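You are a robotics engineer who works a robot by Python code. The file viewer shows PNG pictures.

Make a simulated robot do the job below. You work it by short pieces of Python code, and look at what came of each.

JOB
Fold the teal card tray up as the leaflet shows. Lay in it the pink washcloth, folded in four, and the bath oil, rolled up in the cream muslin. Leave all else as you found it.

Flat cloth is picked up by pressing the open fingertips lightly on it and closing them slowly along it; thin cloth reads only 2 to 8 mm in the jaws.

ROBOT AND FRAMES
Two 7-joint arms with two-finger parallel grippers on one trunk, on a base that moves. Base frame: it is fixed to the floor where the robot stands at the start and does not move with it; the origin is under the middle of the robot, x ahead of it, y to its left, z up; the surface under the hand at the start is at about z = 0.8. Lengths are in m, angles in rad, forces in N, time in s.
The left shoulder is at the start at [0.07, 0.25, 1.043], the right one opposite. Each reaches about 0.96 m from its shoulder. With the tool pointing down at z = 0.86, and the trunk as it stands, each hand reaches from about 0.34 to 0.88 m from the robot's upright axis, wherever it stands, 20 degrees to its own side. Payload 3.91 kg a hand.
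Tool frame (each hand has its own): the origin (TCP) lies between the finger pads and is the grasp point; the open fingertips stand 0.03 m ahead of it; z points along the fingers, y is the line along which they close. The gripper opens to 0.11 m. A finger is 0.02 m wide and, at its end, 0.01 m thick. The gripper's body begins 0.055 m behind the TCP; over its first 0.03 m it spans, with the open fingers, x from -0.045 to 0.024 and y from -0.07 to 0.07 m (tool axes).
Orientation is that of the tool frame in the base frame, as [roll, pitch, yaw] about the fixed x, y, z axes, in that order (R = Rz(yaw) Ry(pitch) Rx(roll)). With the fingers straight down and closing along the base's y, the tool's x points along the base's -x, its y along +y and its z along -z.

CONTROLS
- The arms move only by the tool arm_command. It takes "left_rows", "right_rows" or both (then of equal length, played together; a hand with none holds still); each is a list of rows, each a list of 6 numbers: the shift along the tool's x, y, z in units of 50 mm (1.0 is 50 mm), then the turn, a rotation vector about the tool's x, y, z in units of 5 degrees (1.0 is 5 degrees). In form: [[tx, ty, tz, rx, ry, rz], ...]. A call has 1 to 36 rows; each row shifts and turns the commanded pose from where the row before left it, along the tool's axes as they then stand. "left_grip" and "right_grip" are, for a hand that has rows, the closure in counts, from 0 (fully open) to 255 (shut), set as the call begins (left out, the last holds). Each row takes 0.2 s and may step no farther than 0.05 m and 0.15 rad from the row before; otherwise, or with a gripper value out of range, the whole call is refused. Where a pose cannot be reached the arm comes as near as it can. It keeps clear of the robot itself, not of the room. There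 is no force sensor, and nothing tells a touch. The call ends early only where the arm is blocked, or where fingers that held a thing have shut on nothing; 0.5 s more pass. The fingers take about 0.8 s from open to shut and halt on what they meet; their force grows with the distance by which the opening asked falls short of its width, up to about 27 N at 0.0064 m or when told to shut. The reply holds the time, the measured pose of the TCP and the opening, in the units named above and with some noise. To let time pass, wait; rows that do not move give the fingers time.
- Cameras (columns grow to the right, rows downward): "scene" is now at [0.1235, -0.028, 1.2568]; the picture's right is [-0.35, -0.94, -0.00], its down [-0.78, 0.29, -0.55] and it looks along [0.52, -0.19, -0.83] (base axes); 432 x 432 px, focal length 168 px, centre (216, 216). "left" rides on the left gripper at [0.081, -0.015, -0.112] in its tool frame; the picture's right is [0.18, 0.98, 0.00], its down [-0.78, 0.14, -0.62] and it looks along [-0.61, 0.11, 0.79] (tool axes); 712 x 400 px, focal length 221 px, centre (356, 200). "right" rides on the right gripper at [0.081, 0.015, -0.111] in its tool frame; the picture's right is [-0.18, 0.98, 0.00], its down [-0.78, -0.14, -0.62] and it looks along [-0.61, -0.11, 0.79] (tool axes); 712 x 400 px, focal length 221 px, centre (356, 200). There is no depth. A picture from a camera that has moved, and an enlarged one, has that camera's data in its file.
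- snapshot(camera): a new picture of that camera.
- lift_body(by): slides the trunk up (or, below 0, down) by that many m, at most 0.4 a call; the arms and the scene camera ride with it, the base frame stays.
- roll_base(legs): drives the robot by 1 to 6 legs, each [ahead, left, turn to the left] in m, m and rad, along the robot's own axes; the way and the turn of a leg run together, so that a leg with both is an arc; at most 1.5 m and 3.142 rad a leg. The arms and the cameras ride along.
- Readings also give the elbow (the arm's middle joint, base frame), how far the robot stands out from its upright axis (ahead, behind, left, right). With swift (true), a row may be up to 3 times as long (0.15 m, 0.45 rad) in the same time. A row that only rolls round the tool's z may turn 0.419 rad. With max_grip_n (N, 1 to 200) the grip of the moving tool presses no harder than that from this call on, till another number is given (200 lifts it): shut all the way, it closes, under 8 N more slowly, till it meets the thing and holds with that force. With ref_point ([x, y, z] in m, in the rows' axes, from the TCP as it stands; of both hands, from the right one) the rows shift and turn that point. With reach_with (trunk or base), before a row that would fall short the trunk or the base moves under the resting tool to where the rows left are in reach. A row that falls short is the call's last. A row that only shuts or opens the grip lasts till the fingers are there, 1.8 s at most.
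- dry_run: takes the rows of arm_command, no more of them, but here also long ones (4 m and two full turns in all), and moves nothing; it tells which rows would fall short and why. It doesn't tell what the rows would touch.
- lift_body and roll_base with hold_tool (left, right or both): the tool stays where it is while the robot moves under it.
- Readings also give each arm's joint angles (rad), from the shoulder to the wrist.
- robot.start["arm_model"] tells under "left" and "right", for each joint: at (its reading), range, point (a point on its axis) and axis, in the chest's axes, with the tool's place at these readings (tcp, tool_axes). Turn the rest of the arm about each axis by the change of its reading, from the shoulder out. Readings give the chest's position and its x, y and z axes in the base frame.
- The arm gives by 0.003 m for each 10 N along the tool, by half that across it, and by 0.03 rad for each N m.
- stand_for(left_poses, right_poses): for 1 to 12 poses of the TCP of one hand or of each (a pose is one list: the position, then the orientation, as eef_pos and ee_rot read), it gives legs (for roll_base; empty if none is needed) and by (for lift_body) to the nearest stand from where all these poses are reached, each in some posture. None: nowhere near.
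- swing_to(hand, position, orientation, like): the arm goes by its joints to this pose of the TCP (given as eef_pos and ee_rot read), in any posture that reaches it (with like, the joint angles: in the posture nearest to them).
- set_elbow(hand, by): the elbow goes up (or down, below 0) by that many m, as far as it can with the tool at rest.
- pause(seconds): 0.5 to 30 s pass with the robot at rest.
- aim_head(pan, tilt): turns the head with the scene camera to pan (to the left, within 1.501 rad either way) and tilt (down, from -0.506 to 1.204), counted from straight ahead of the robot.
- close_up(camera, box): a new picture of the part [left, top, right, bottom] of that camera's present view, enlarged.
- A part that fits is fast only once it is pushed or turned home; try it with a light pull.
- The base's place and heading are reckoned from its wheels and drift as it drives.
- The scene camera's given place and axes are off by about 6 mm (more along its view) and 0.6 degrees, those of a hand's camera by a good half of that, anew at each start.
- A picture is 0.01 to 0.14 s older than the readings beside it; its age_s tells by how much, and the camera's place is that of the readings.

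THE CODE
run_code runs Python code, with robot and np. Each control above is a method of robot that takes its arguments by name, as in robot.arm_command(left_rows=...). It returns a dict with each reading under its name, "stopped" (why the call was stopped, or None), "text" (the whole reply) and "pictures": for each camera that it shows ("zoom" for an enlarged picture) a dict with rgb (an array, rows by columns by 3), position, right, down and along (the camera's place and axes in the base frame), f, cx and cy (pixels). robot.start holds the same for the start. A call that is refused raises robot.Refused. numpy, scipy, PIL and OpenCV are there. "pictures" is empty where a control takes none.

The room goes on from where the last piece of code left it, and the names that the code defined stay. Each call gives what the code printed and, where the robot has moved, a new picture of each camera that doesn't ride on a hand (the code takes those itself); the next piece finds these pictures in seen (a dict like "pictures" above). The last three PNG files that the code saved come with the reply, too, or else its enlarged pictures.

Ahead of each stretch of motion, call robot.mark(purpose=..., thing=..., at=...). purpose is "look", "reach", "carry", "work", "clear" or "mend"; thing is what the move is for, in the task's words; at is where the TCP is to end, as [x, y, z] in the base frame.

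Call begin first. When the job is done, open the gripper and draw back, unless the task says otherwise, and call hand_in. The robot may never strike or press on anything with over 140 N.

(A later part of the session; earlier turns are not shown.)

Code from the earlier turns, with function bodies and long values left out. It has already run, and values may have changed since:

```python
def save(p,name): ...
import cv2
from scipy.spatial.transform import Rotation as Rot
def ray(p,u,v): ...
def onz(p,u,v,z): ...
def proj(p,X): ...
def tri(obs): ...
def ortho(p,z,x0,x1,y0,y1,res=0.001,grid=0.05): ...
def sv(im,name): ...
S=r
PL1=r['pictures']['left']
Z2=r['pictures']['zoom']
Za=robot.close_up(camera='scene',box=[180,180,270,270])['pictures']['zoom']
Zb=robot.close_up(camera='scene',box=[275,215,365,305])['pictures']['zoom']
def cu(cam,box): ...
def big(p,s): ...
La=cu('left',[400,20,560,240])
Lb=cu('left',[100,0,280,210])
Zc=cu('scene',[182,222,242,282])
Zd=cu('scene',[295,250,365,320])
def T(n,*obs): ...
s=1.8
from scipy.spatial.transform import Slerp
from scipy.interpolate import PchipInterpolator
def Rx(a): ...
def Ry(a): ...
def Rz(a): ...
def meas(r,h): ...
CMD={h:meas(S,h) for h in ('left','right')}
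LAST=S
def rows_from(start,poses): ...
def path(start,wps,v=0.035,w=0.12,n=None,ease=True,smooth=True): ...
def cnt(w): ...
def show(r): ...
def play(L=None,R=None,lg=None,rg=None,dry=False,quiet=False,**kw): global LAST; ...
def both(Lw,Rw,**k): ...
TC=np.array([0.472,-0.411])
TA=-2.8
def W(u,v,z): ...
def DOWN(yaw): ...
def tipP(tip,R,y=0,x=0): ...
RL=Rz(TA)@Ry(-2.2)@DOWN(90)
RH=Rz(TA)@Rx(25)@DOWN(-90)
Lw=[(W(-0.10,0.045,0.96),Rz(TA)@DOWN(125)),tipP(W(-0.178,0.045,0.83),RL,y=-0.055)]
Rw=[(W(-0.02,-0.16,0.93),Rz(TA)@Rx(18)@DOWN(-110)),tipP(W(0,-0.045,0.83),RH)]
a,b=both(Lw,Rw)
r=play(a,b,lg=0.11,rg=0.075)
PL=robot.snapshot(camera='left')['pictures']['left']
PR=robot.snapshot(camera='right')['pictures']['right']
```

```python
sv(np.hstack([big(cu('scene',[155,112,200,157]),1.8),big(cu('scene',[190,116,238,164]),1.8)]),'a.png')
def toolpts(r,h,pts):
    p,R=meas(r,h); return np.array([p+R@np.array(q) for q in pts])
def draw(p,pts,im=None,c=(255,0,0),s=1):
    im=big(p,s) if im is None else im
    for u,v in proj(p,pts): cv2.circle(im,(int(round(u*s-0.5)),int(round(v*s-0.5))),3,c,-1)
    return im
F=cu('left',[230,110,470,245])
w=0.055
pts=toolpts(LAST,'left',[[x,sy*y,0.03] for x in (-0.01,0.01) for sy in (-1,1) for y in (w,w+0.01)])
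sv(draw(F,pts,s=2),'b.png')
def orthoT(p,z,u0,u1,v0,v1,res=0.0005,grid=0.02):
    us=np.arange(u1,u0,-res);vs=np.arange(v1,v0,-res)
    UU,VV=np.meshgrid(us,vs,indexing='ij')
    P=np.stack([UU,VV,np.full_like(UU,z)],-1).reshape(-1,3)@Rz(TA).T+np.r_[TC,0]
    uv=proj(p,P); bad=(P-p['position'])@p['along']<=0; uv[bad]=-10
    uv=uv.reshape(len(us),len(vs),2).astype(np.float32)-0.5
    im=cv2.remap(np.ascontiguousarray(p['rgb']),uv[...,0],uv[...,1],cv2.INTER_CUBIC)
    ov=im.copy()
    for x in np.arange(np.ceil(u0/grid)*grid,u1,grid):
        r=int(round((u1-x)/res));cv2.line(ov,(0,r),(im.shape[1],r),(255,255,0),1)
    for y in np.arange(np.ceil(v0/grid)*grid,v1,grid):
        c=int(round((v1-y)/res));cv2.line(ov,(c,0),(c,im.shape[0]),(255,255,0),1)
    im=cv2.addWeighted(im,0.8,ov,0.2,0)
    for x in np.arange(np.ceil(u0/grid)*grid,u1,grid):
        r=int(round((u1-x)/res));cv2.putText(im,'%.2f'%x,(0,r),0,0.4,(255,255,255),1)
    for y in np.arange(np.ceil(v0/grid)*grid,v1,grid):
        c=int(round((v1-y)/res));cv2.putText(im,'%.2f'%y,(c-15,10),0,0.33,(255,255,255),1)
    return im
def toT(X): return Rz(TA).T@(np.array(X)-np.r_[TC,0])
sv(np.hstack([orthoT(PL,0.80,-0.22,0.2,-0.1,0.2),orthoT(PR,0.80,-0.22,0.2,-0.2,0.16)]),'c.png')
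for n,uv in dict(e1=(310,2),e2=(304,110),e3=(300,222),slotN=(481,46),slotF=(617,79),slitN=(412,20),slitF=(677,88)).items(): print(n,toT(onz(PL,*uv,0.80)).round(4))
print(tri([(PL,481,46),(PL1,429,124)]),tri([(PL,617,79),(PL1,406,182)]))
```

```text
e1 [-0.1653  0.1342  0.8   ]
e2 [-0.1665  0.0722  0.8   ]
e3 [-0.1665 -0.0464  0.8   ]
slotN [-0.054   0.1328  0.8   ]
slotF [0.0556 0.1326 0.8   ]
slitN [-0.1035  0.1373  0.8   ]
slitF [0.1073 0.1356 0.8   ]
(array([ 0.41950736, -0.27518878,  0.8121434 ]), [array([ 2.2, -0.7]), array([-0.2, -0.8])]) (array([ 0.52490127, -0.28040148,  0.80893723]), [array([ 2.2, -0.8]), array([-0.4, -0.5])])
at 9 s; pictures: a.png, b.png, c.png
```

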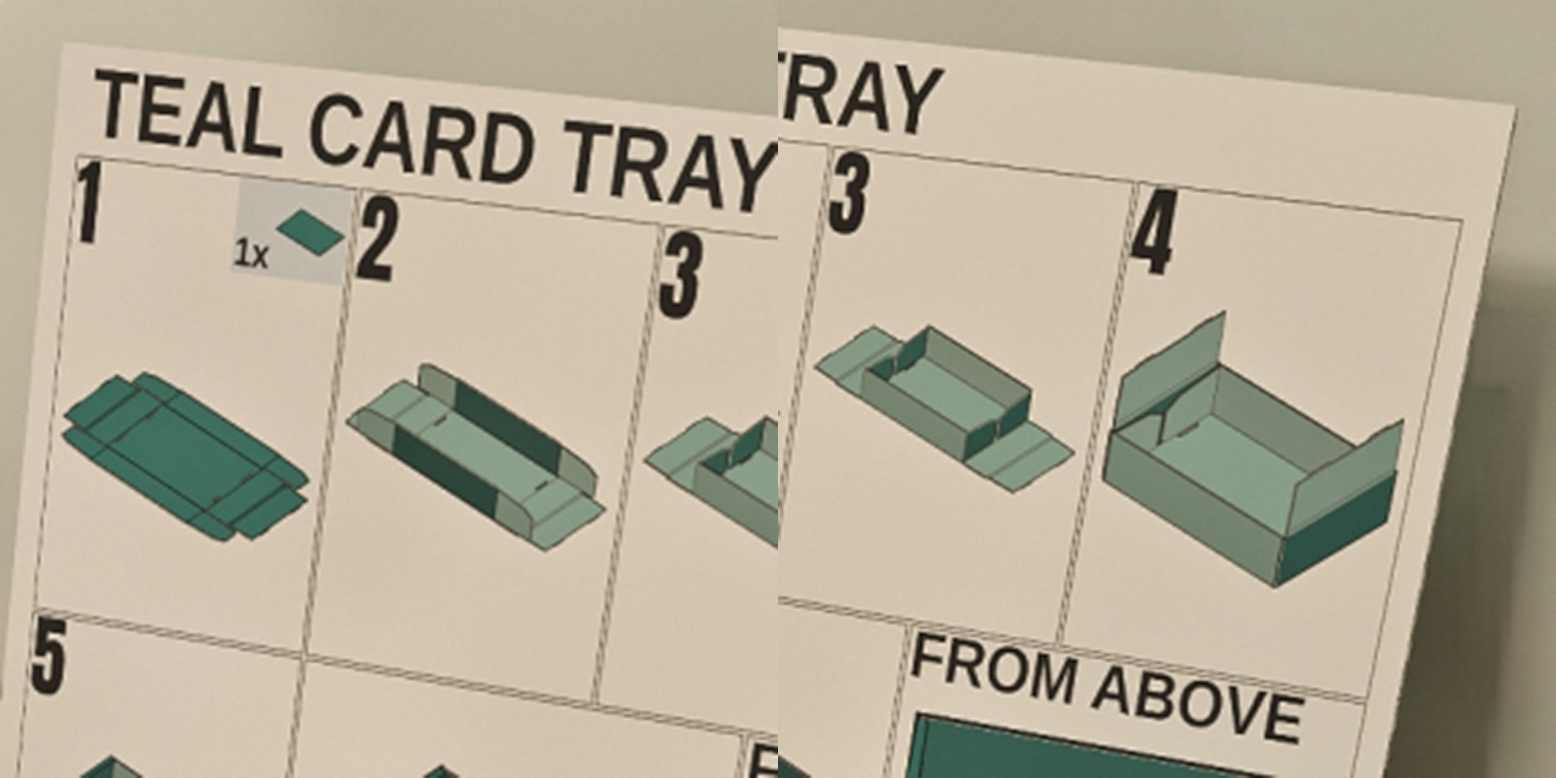

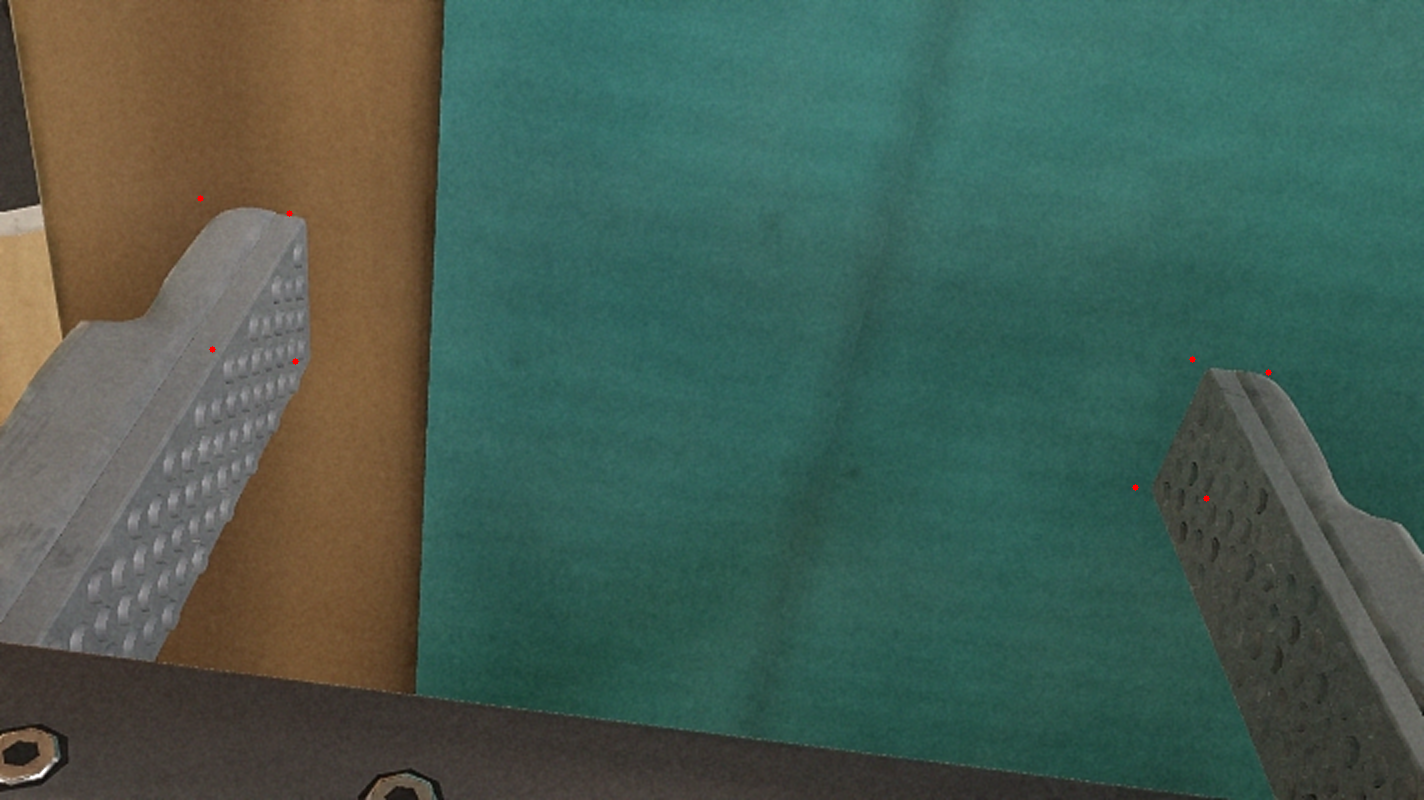

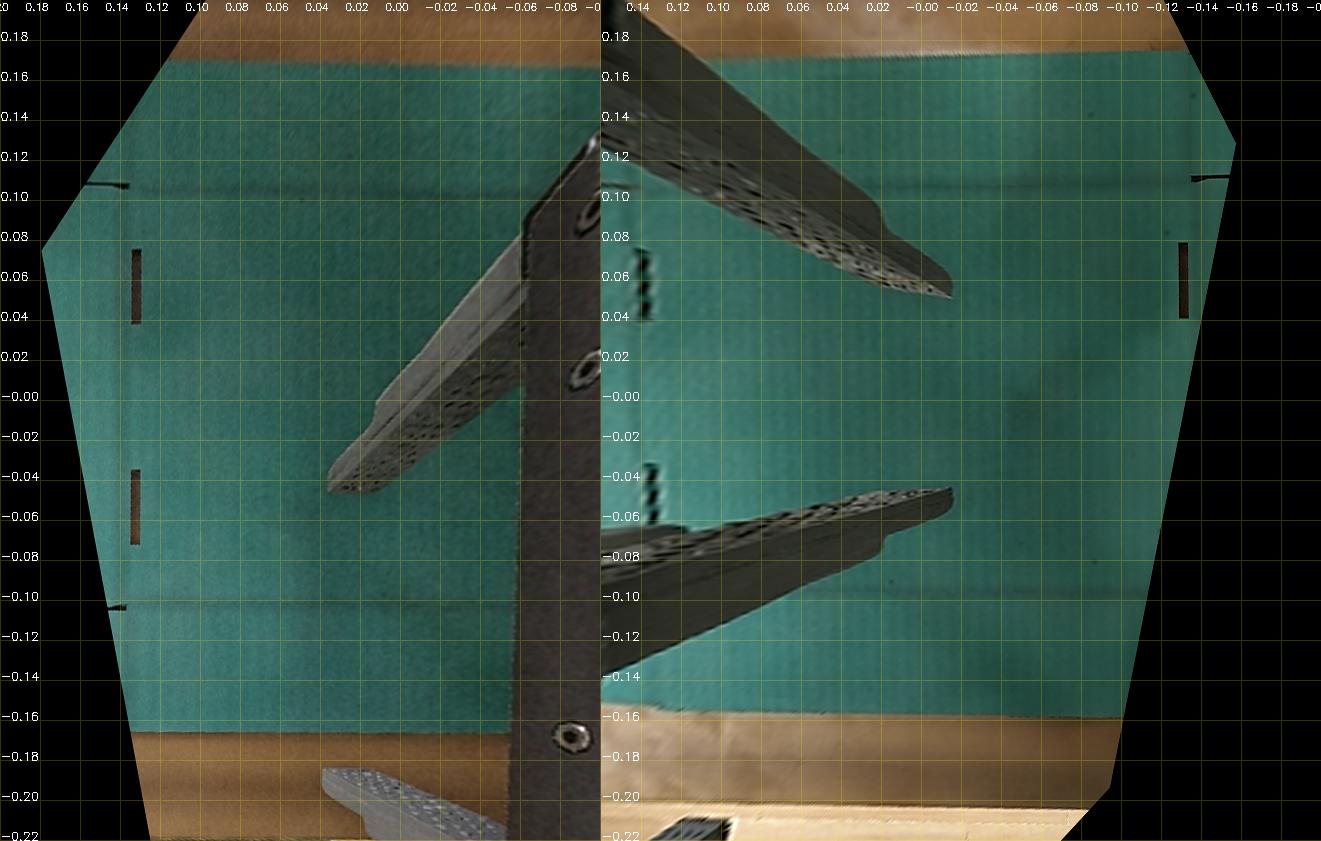

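```python
Lw=[tipP(W(-0.175,0.045,0.7995),RL,y=-0.055)]
Rw=[tipP(W(0.002,-0.045,0.801),RH)]
robot.mark(purpose='reach',thing='teal card tray',at=list(Lw[-1][0]))
a,b=both(Lw,Rw,v=0.009)
r=play(a,b)
F=cu('left',[230,110,470,245]); sv(big(F,2),'a.png')
F=cu('right',[240,110,480,245]); sv(big(F,2),'b.png')
```

```text
left pos [ 0.352  -0.3601  0.8328] err mm [-1.2  0.   1.2] rot [-0.2  0.2  0.1] w 0.11
right pos [ 0.4698 -0.4676  0.8345] err mm [-1.4  1.1  6.3] rot [ 0.4 -0.5 -0.1] w 0.0747
at 10 s; pictures: scene, a.png, b.png
```

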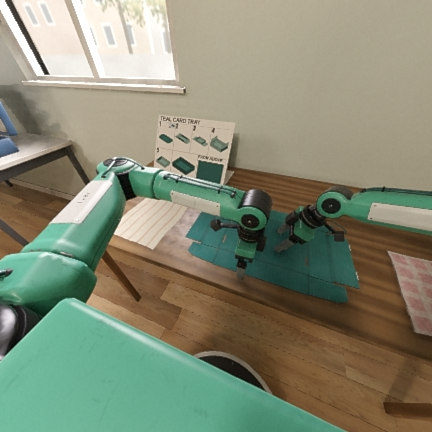

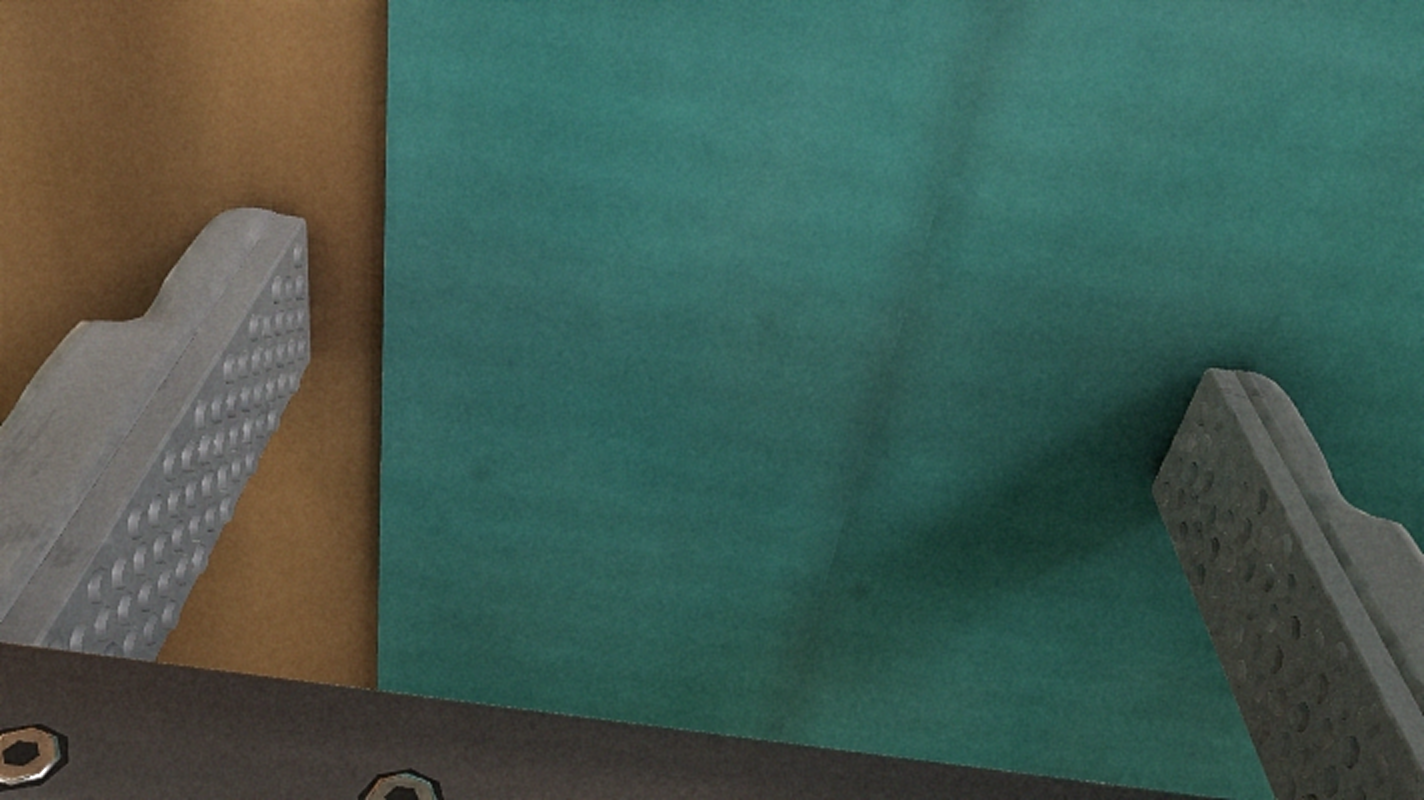

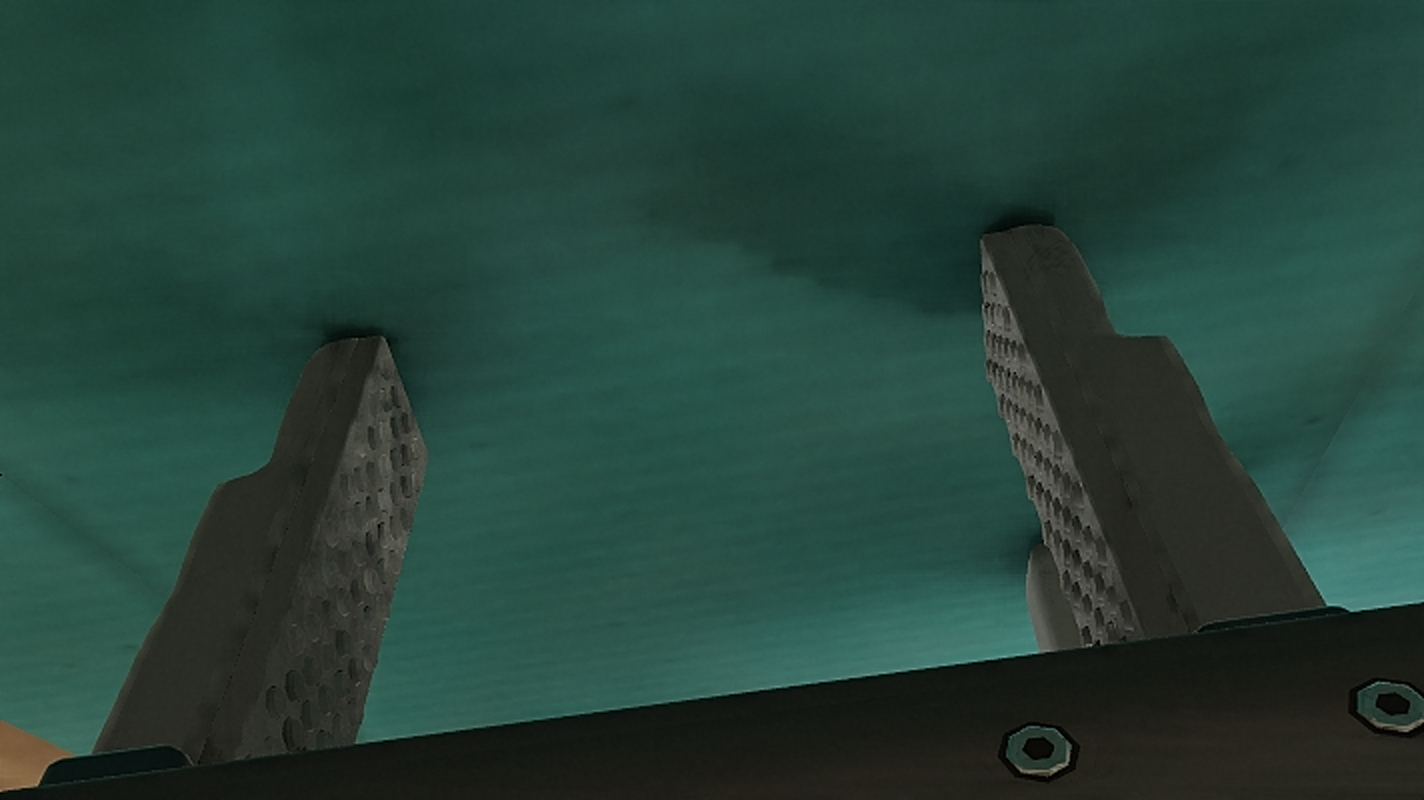

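```python
robot.mark(purpose='work',thing='teal card tray, near long wall',at=list(tipP(W(-0.169,0.045,0.7975),RL,y=-0.055)[0]))
a=path(CMD['left'],[tipP(W(-0.173,0.045,0.7975),RL,y=-0.055),tipP(W(-0.169,0.045,0.7975),RL,y=-0.055)],v=0.003)
r=play(a)
F=cu('left',[230,110,350,178]); sv(big(F,2),'a.png')
```

```text
left pos [ 0.3556 -0.3603  0.8323] err mm [-3.5  0.1  2.7] rot [0.  0.8 0. ] w 0.11
right pos [ 0.4698 -0.4677  0.8345] err mm [-1.4  1.   6.3] rot [ 0.5 -0.5 -0.1] w 0.0747
at 11 s; pictures: scene, a.png
```

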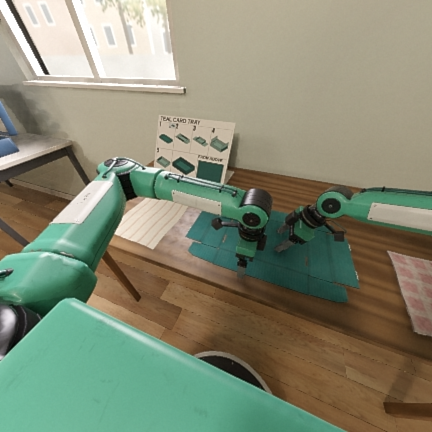

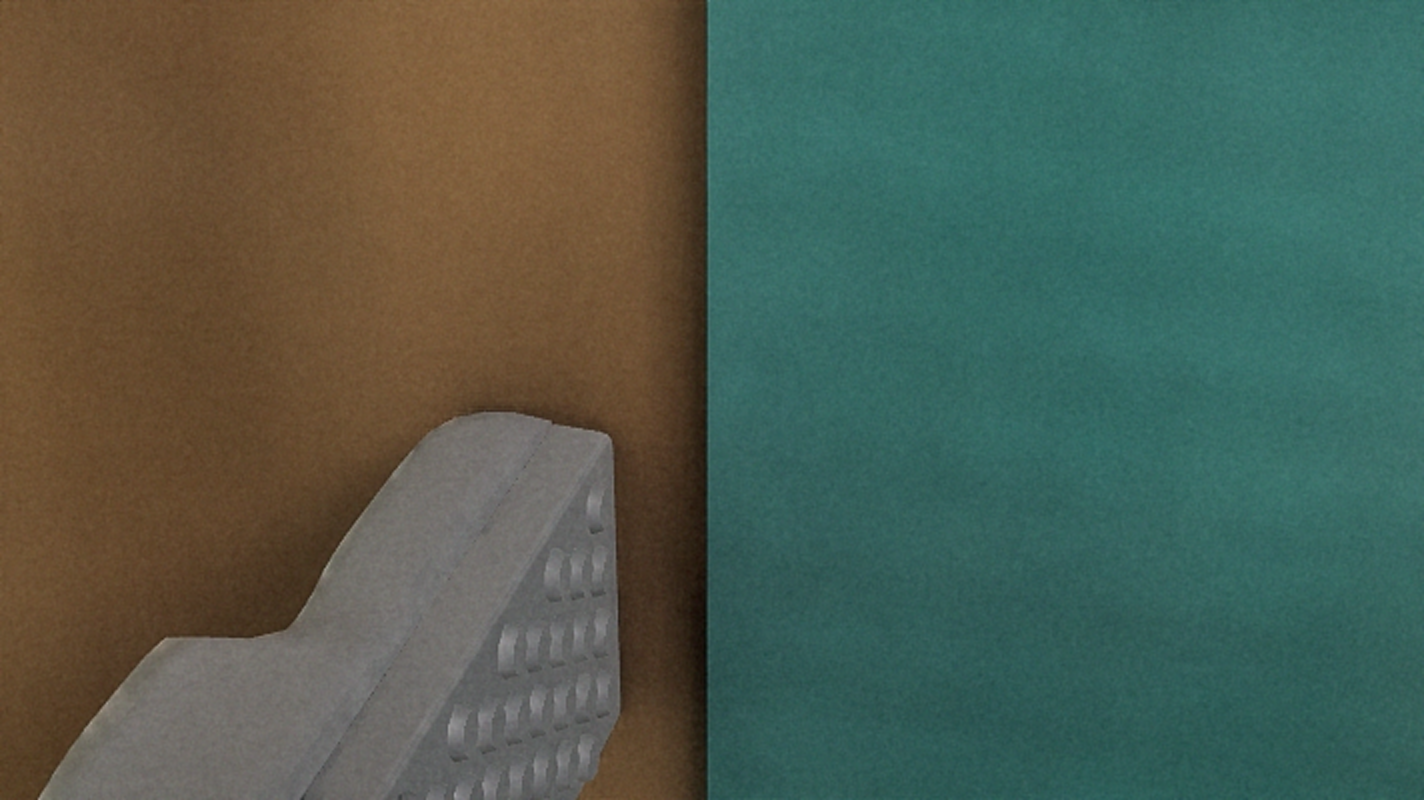

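```python
RL=Rz(TA)@Ry(-3.2)@DOWN(90)
def nearP(th,bias=0.005,dz=-0.0015,R=None,rad=0.0635):
    t=np.radians(th)
    return tipP(W(-0.104-rad*np.cos(t)+bias,0.045,0.801+rad*np.sin(t)+dz),RL if R is None else R,y=-0.055)
a=path(CMD['left'],[tipP(W(-0.162,0.045,0.798),RL,y=-0.055)],v=0.003)+[nearP(t,bias=0.0055) for t in (0,2,5,9,14,20,26,30)]
robot.mark(purpose='work',thing='teal card tray, near long wall',at=list(a[-1][0]))
r=play(a)
PL=robot.snapshot(camera='left')['pictures']['left']; save(PL,'a.png')
F=cu('left',[230,110,350,178]); sv(big(F,1),'b.png')
save(cu('scene',[180,160,365,345]),'c.png')
```

```text
left pos [ 0.3731 -0.3608  0.8658] err mm [-1.   0.4  1.5] rot [-0.2  0.  -0.1] w 0.11
right pos [ 0.4713 -0.4686  0.8345] err mm [0.1 0.1 6.3] rot [ 0.4 -0.6 -0.4] w 0.075
at 14 s; pictures: scene, a.png, b.png, c.png
```

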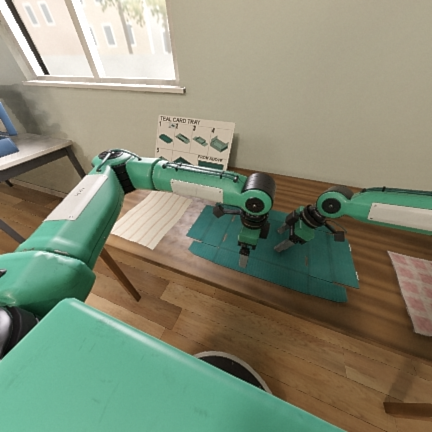

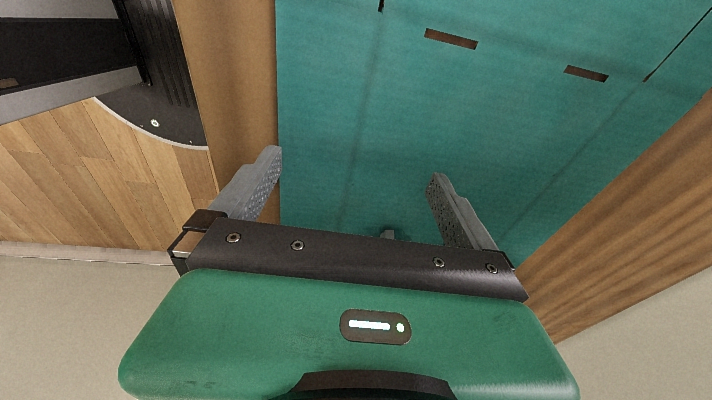

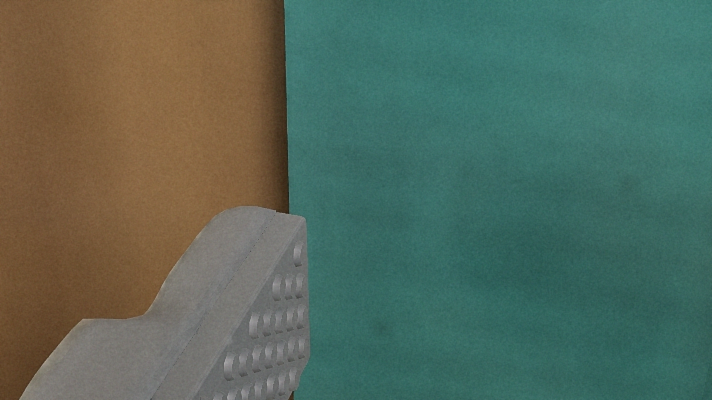

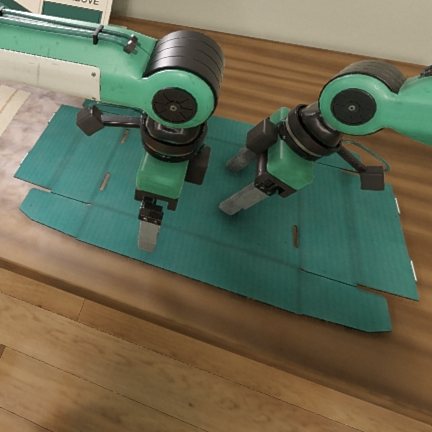

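```python
def edge_pts(p,rows,c0,c1):
    out=[]
    im=p['rgb'].astype(float); g=im[...,1]-im[...,0]
    for rr in rows:
        s=g[rr-1:rr+2,c0:c1].mean(0); k=np.argmax(s>15)
        if k>0: out.append((c0+k-1+(15-s[k-1])/(s[k]-s[k-1])+0.5,rr+0.5))
    return out
for uv in edge_pts(PL,[5,40,80,120,140,210],255,330): print(np.round(uv,1),toT(onz(PL,*uv,0.803)).round(4))
for n,uv in dict(slotN=(451,38.5),slotF=(586,73.5),slitN=(380.5,12),slitF=(645,81)).items(): print(n,toT(onz(PL,*uv,0.803)).round(4))
PR=robot.snapshot(camera='right')['pictures']['right']; save(PR,'a.png')
Zn=cu('scene',[180,160,365,345])
sv(np.vstack([orthoT(Z2,0.797,-0.2,0.0,-0.3,0.3),orthoT(Zn,0.797,-0.2,0.0,-0.3,0.3)]),'b.png')
sv(np.hstack([big(cu('scene',[182,222,242,282]),1.8),big(cu('scene',[295,250,365,320]),1.8)]),'c.png')
```

```text
[275.2   5.5] [-0.1605  0.129   0.803 ]
[275.9  40.5] [-0.1608  0.1121  0.803 ]
[276.9  80.5] [-0.1611  0.0892  0.803 ]
[277.9 120.5] [-0.1615  0.0613  0.803 ]
[278.7 140.5] [-0.1615  0.0449  0.803 ]
[280.3 210.5] [-0.1627 -0.0316  0.803 ]
slotN [-0.0505  0.1326  0.803 ]
slotF [0.0575 0.1307 0.803 ]
slitN [-0.099   0.1371  0.803 ]
slitF [0.108  0.1342 0.803 ]
at 14 s; pictures: a.png, b.png, c.png
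```

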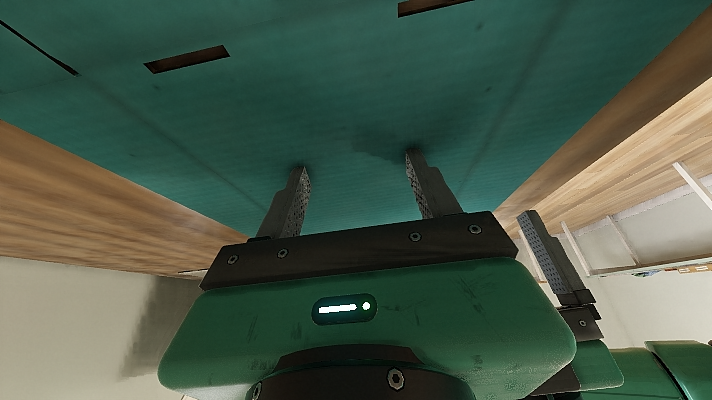

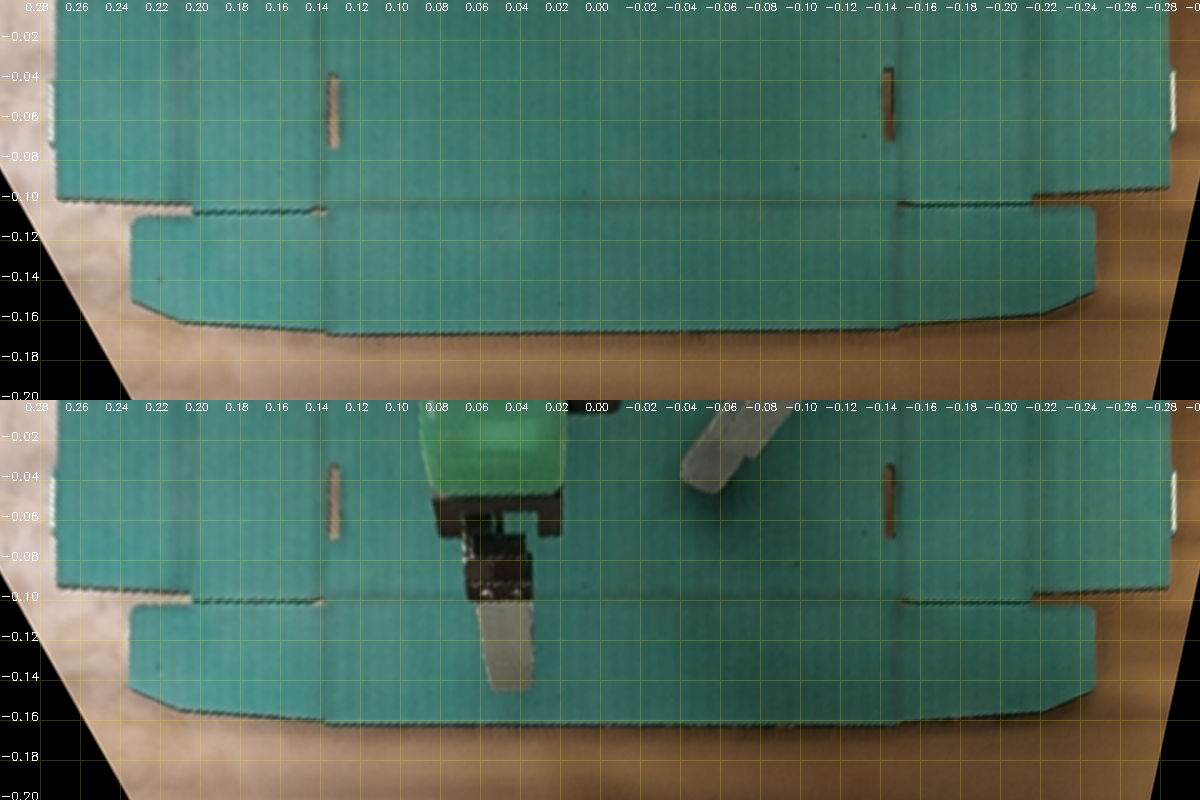

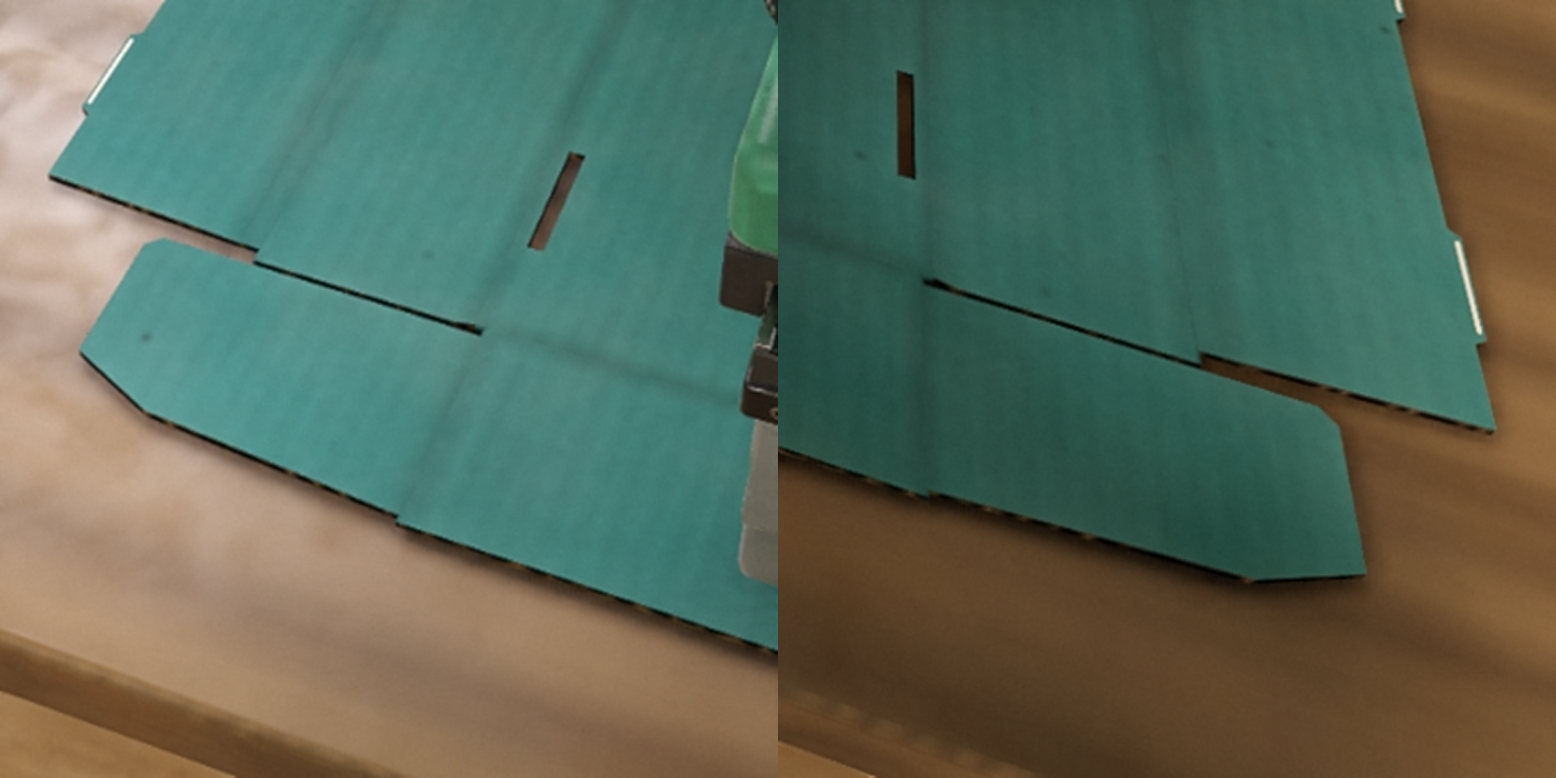

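```python
TC=W(0.002,-0.003,0)[:2]; TA=-3.5
RL=Rz(TA)@Ry(-2.8)@DOWN(90)
Lw=[tipP(W(-0.170,0.045,0.815),RL,y=-0.055),tipP(W(-0.171,0.045,0.7982),RL,y=-0.055)]
robot.mark(purpose='mend',thing='teal card tray, near long wall',at=list(Lw[-1][0]))
a=path(CMD['left'],Lw,v=0.012)
b=path(CMD['right'],[(CMD['right'][0]+[0.001,0,-0.003],CMD['right'][1])],n=len(a))
r=play(a,b)
r=play([CMD['left']]*3,lg=0.08,max_grip_n=9)
F=cu('left',[230,110,350,178]); sv(big(F,2),'a.png')
```

```text
left pos [ 0.3576 -0.3617  0.8336] err mm [-1.7  0.3  2.7] rot [-0.1  0.   0. ] w 0.11
right pos [ 0.4714 -0.4686  0.8344] err mm [-0.8  0.1  9.2] rot [ 0.4 -0.5 -0.4] w 0.075
left pos [ 0.3543 -0.3614  0.8321] err mm [-5.   0.6  1.2] rot [ 0.   0.7 -0.5] w 0.082
right pos [ 0.4723 -0.4692  0.8345] err mm [ 0.1 -0.5  9.3] rot [ 0.4 -0.6 -0.4] w 0.075
at 18 s; pictures: scene, a.png
```

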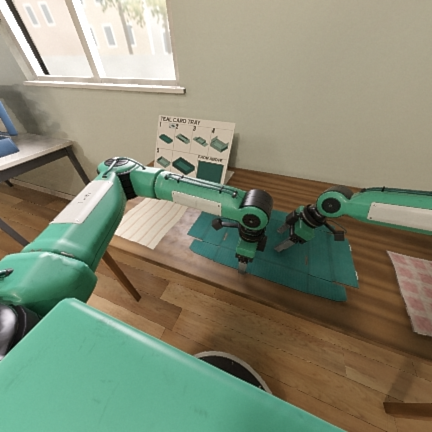

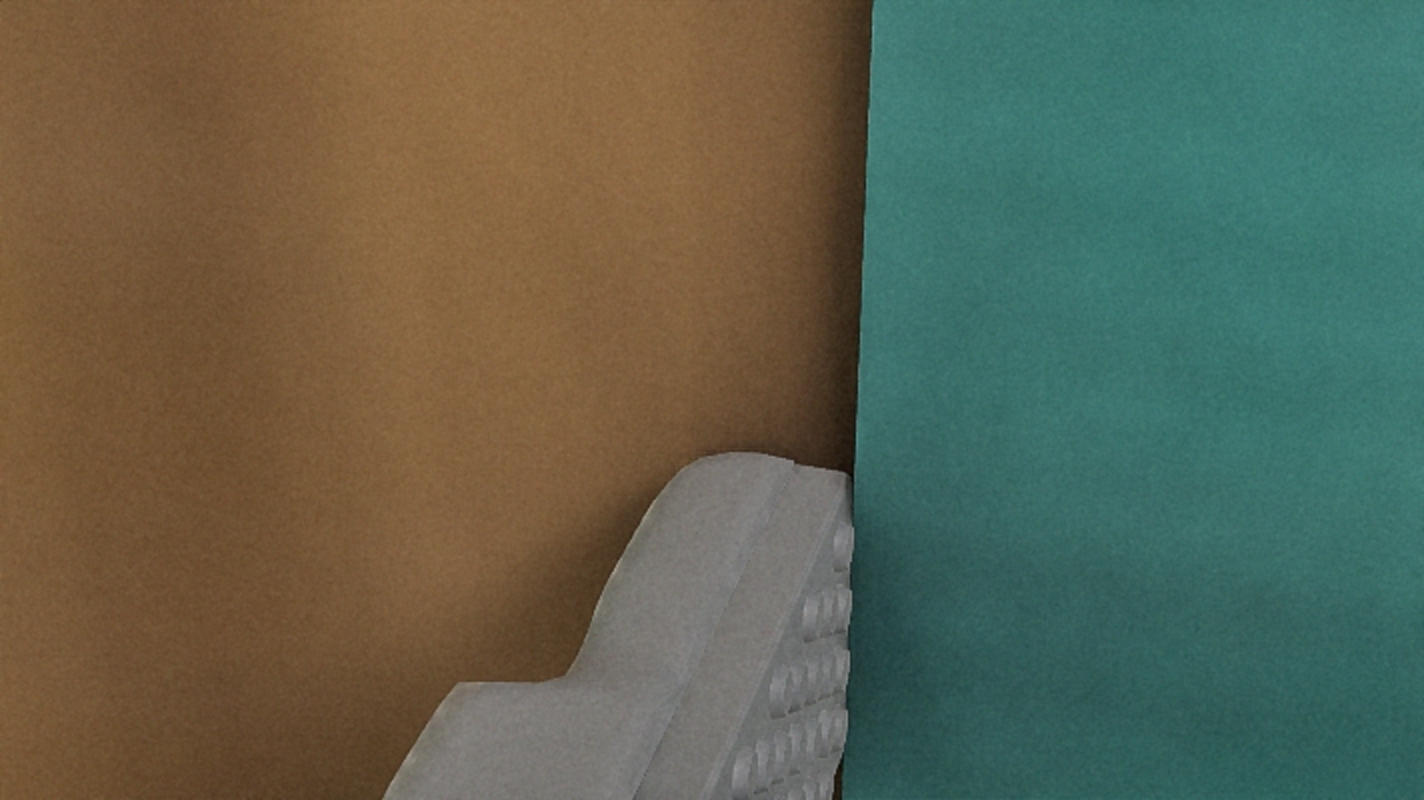

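```python
p0,R0=CMD['left']
def arcN(th,r=0.063):
    t=np.radians(th); return (p0+Rz(TA)@np.array([r*(1-np.cos(t)),0,r*np.sin(t)]),R0)
a=[arcN(t) for t in (1.5,5,10,17,25,33,41,48,52)]
robot.mark(purpose='work',thing='teal card tray, near long wall',at=list(a[-1][0]))
r=play(a,lg=0.074,max_grip_n=9)
PL=robot.snapshot(camera='left')['pictures']['left']; save(PL,'a.png')
save(cu('scene',[180,160,365,345]),'c.png')
```

```text
left pos [ 0.3819 -0.3627  0.8812] err mm [-1.6  0.8  0.7] rot [-0.2 -0.1 -0.1] w 0.0755
right pos [ 0.4725 -0.4693  0.8344] err mm [ 0.3 -0.6  9.2] rot [ 0.4 -0.6 -0.4] w 0.0747
at 21 s; pictures: scene, a.png, c.png
```

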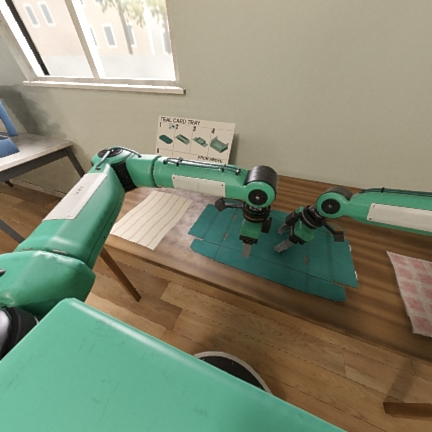

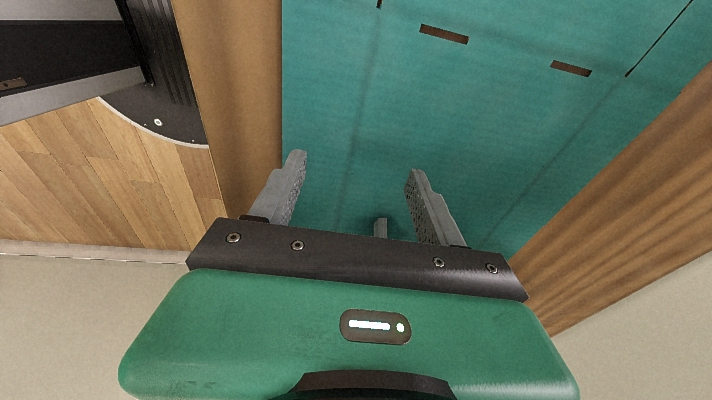

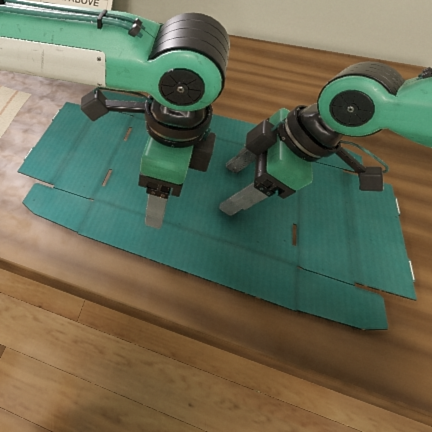

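```python
Zc2=cu('scene',[182,222,242,282]); Zd2=cu('scene',[295,250,365,320])
sv(np.hstack([big(Zc2,1.8),big(Zd2,1.8)]),'c.png')
Zn=cu('scene',[180,160,365,345])
sv(np.vstack([orthoT(Zn,0.797,-0.2,0.0,-0.3,0.3)]),'b.png')
PR=robot.snapshot(camera='right')['pictures']['right']; save(PR,'a.png')
for uv in edge_pts(PL,[5,40,80,120,140],255,330): print(np.round(uv,1),toT(onz(PL,*uv,0.803)).round(4))
for n,uv in dict(slotN=(444,34),slotF=(571,68.5),slitN=(379,8),slitF=(626,76)).items(): print(n,toT(onz(PL,*uv,0.803)).round(4))
```

```text
[281.8   5.5] [-0.1534  0.1302  0.803 ]
[281.9  40.5] [-0.1539  0.1117  0.803 ]
[282.1  80.5] [-0.1544  0.0868  0.803 ]
[282.1 120.5] [-0.1552  0.0563  0.803 ]
[282.2 140.5] [-0.1556  0.0383  0.803 ]
slotN [-0.0439  0.1348  0.803 ]
slotF [0.064  0.1322 0.803 ]
slitN [-0.092  0.14   0.803]
slitF [0.1136 0.1354 0.803 ]
at 21 s; pictures: c.png, b.png, a.png
```

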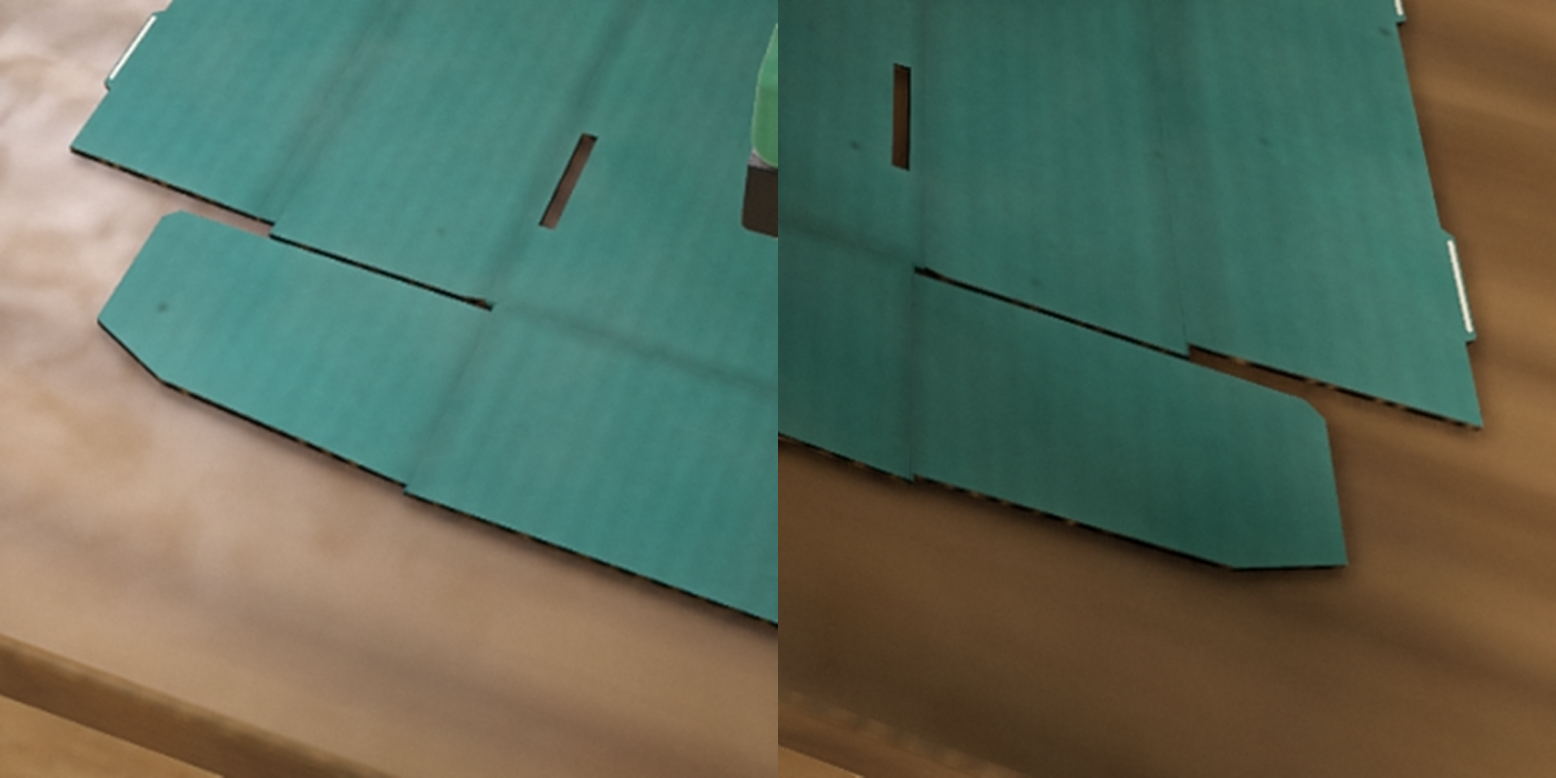

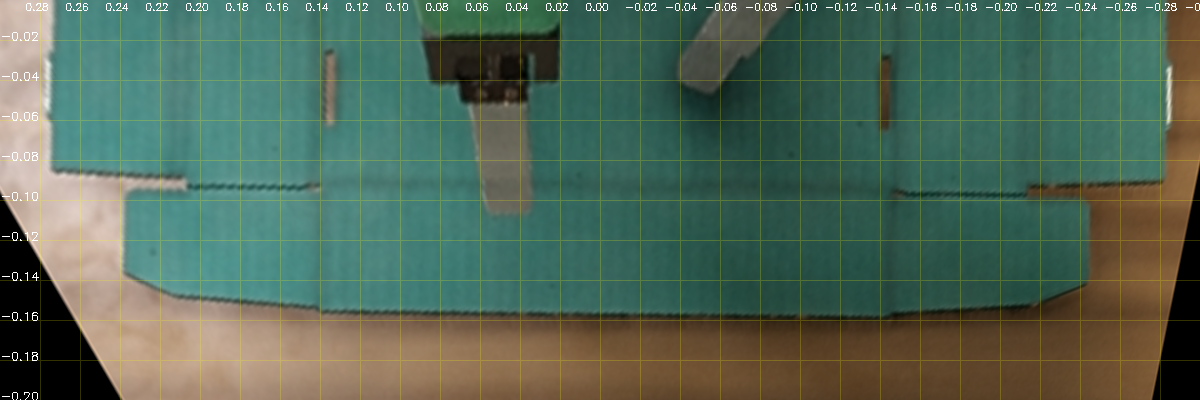

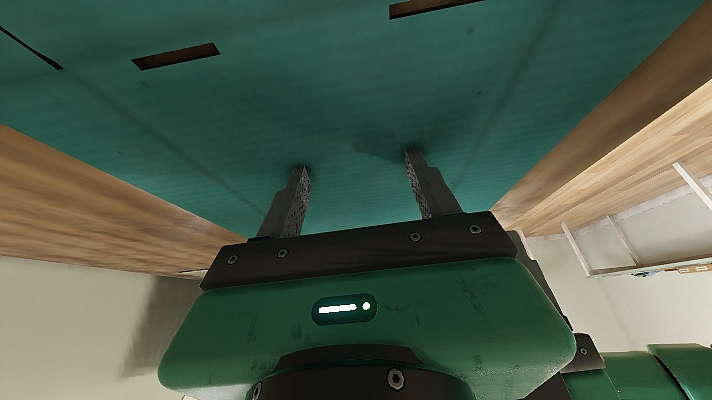

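```python
from scipy.optimize import least_squares
def camtool(p,r,h):
    P,R=meas(r,h); return dict(position=R.T@(p['position']-P),right=R.T@p['right'],down=R.T@p['down'],along=R.T@p['along'],f=p['f'],cx=p['cx'],cy=p['cy'])
FL=cu('left',[230,110,470,245]); FR=cu('right',[240,110,480,245])
cl=camtool(FL,LAST,'left'); cr=camtool(FR,LAST,'right')
for c,w,obs in ((cl,0.055,[(305,218),(310,357),(1213,368),(1153,485)]),(cr,0.0375,[(385,338),(428,455),(981,236),(987,378)])):
    pts=np.array([[0.01,-w,0.03],[-0.01,-w,0.03],[0.01,w,0.03],[-0.01,w,0.03]])
    print(np.round(proj(c,pts)*2),obs)
    for (u,v),q in zip(obs,pts): print((onz(c,u/2,v/2,0.03)-q).round(4))
sv(big(FR,2),'a.png')
Zr=cu('right',[390,130,440,160]); sv(big(Zr,1.5),'b.png')
for n,uv in dict(slotF=(176,56),slitF=(63,70)).items(): print(n,toT(onz(PR,*uv,0.803)).round(4))
for uv in [(0,125),(130,190),(700,4),(600,104),(520,190)]: print(uv,toT(onz(PR,*uv,0.803)).round(4))
```

```text
[[ 289.  212.]
 [ 294.  360.]
 [1191.  358.]
 [1134.  486.]] [(305, 218), (310, 357), (1213, 368), (1153, 485)]
[-0.0004  0.0018  0.    ]
[0.0008 0.0019 0.    ]
[-0.0008  0.0032  0.    ]
[0.0006 0.0024 0.    ]
[[371. 315.]
 [420. 448.]
 [988. 213.]
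 [995. 360.]] [(385, 338), (428, 455), (981, 236), (987, 378)]
[-0.0034  0.0007  0.    ]
[-0.0013  0.0007  0.    ]
[-0.0028 -0.001   0.    ]
[-0.0025 -0.0011  0.    ]
slotF [ 0.063  -0.1322  0.803 ]
slitF [ 0.1124 -0.1361  0.803 ]
(0, 125) [ 0.178  -0.1194  0.803 ]
(130, 190) [ 0.1845 -0.0501  0.803 ]
(700, 4) [-0.1468 -0.111   0.803 ]
(600, 104) [-0.1469 -0.063   0.803 ]
(520, 190) [-0.1535  0.0447  0.803 ]
at 21 s; pictures: a.png, b.png
```

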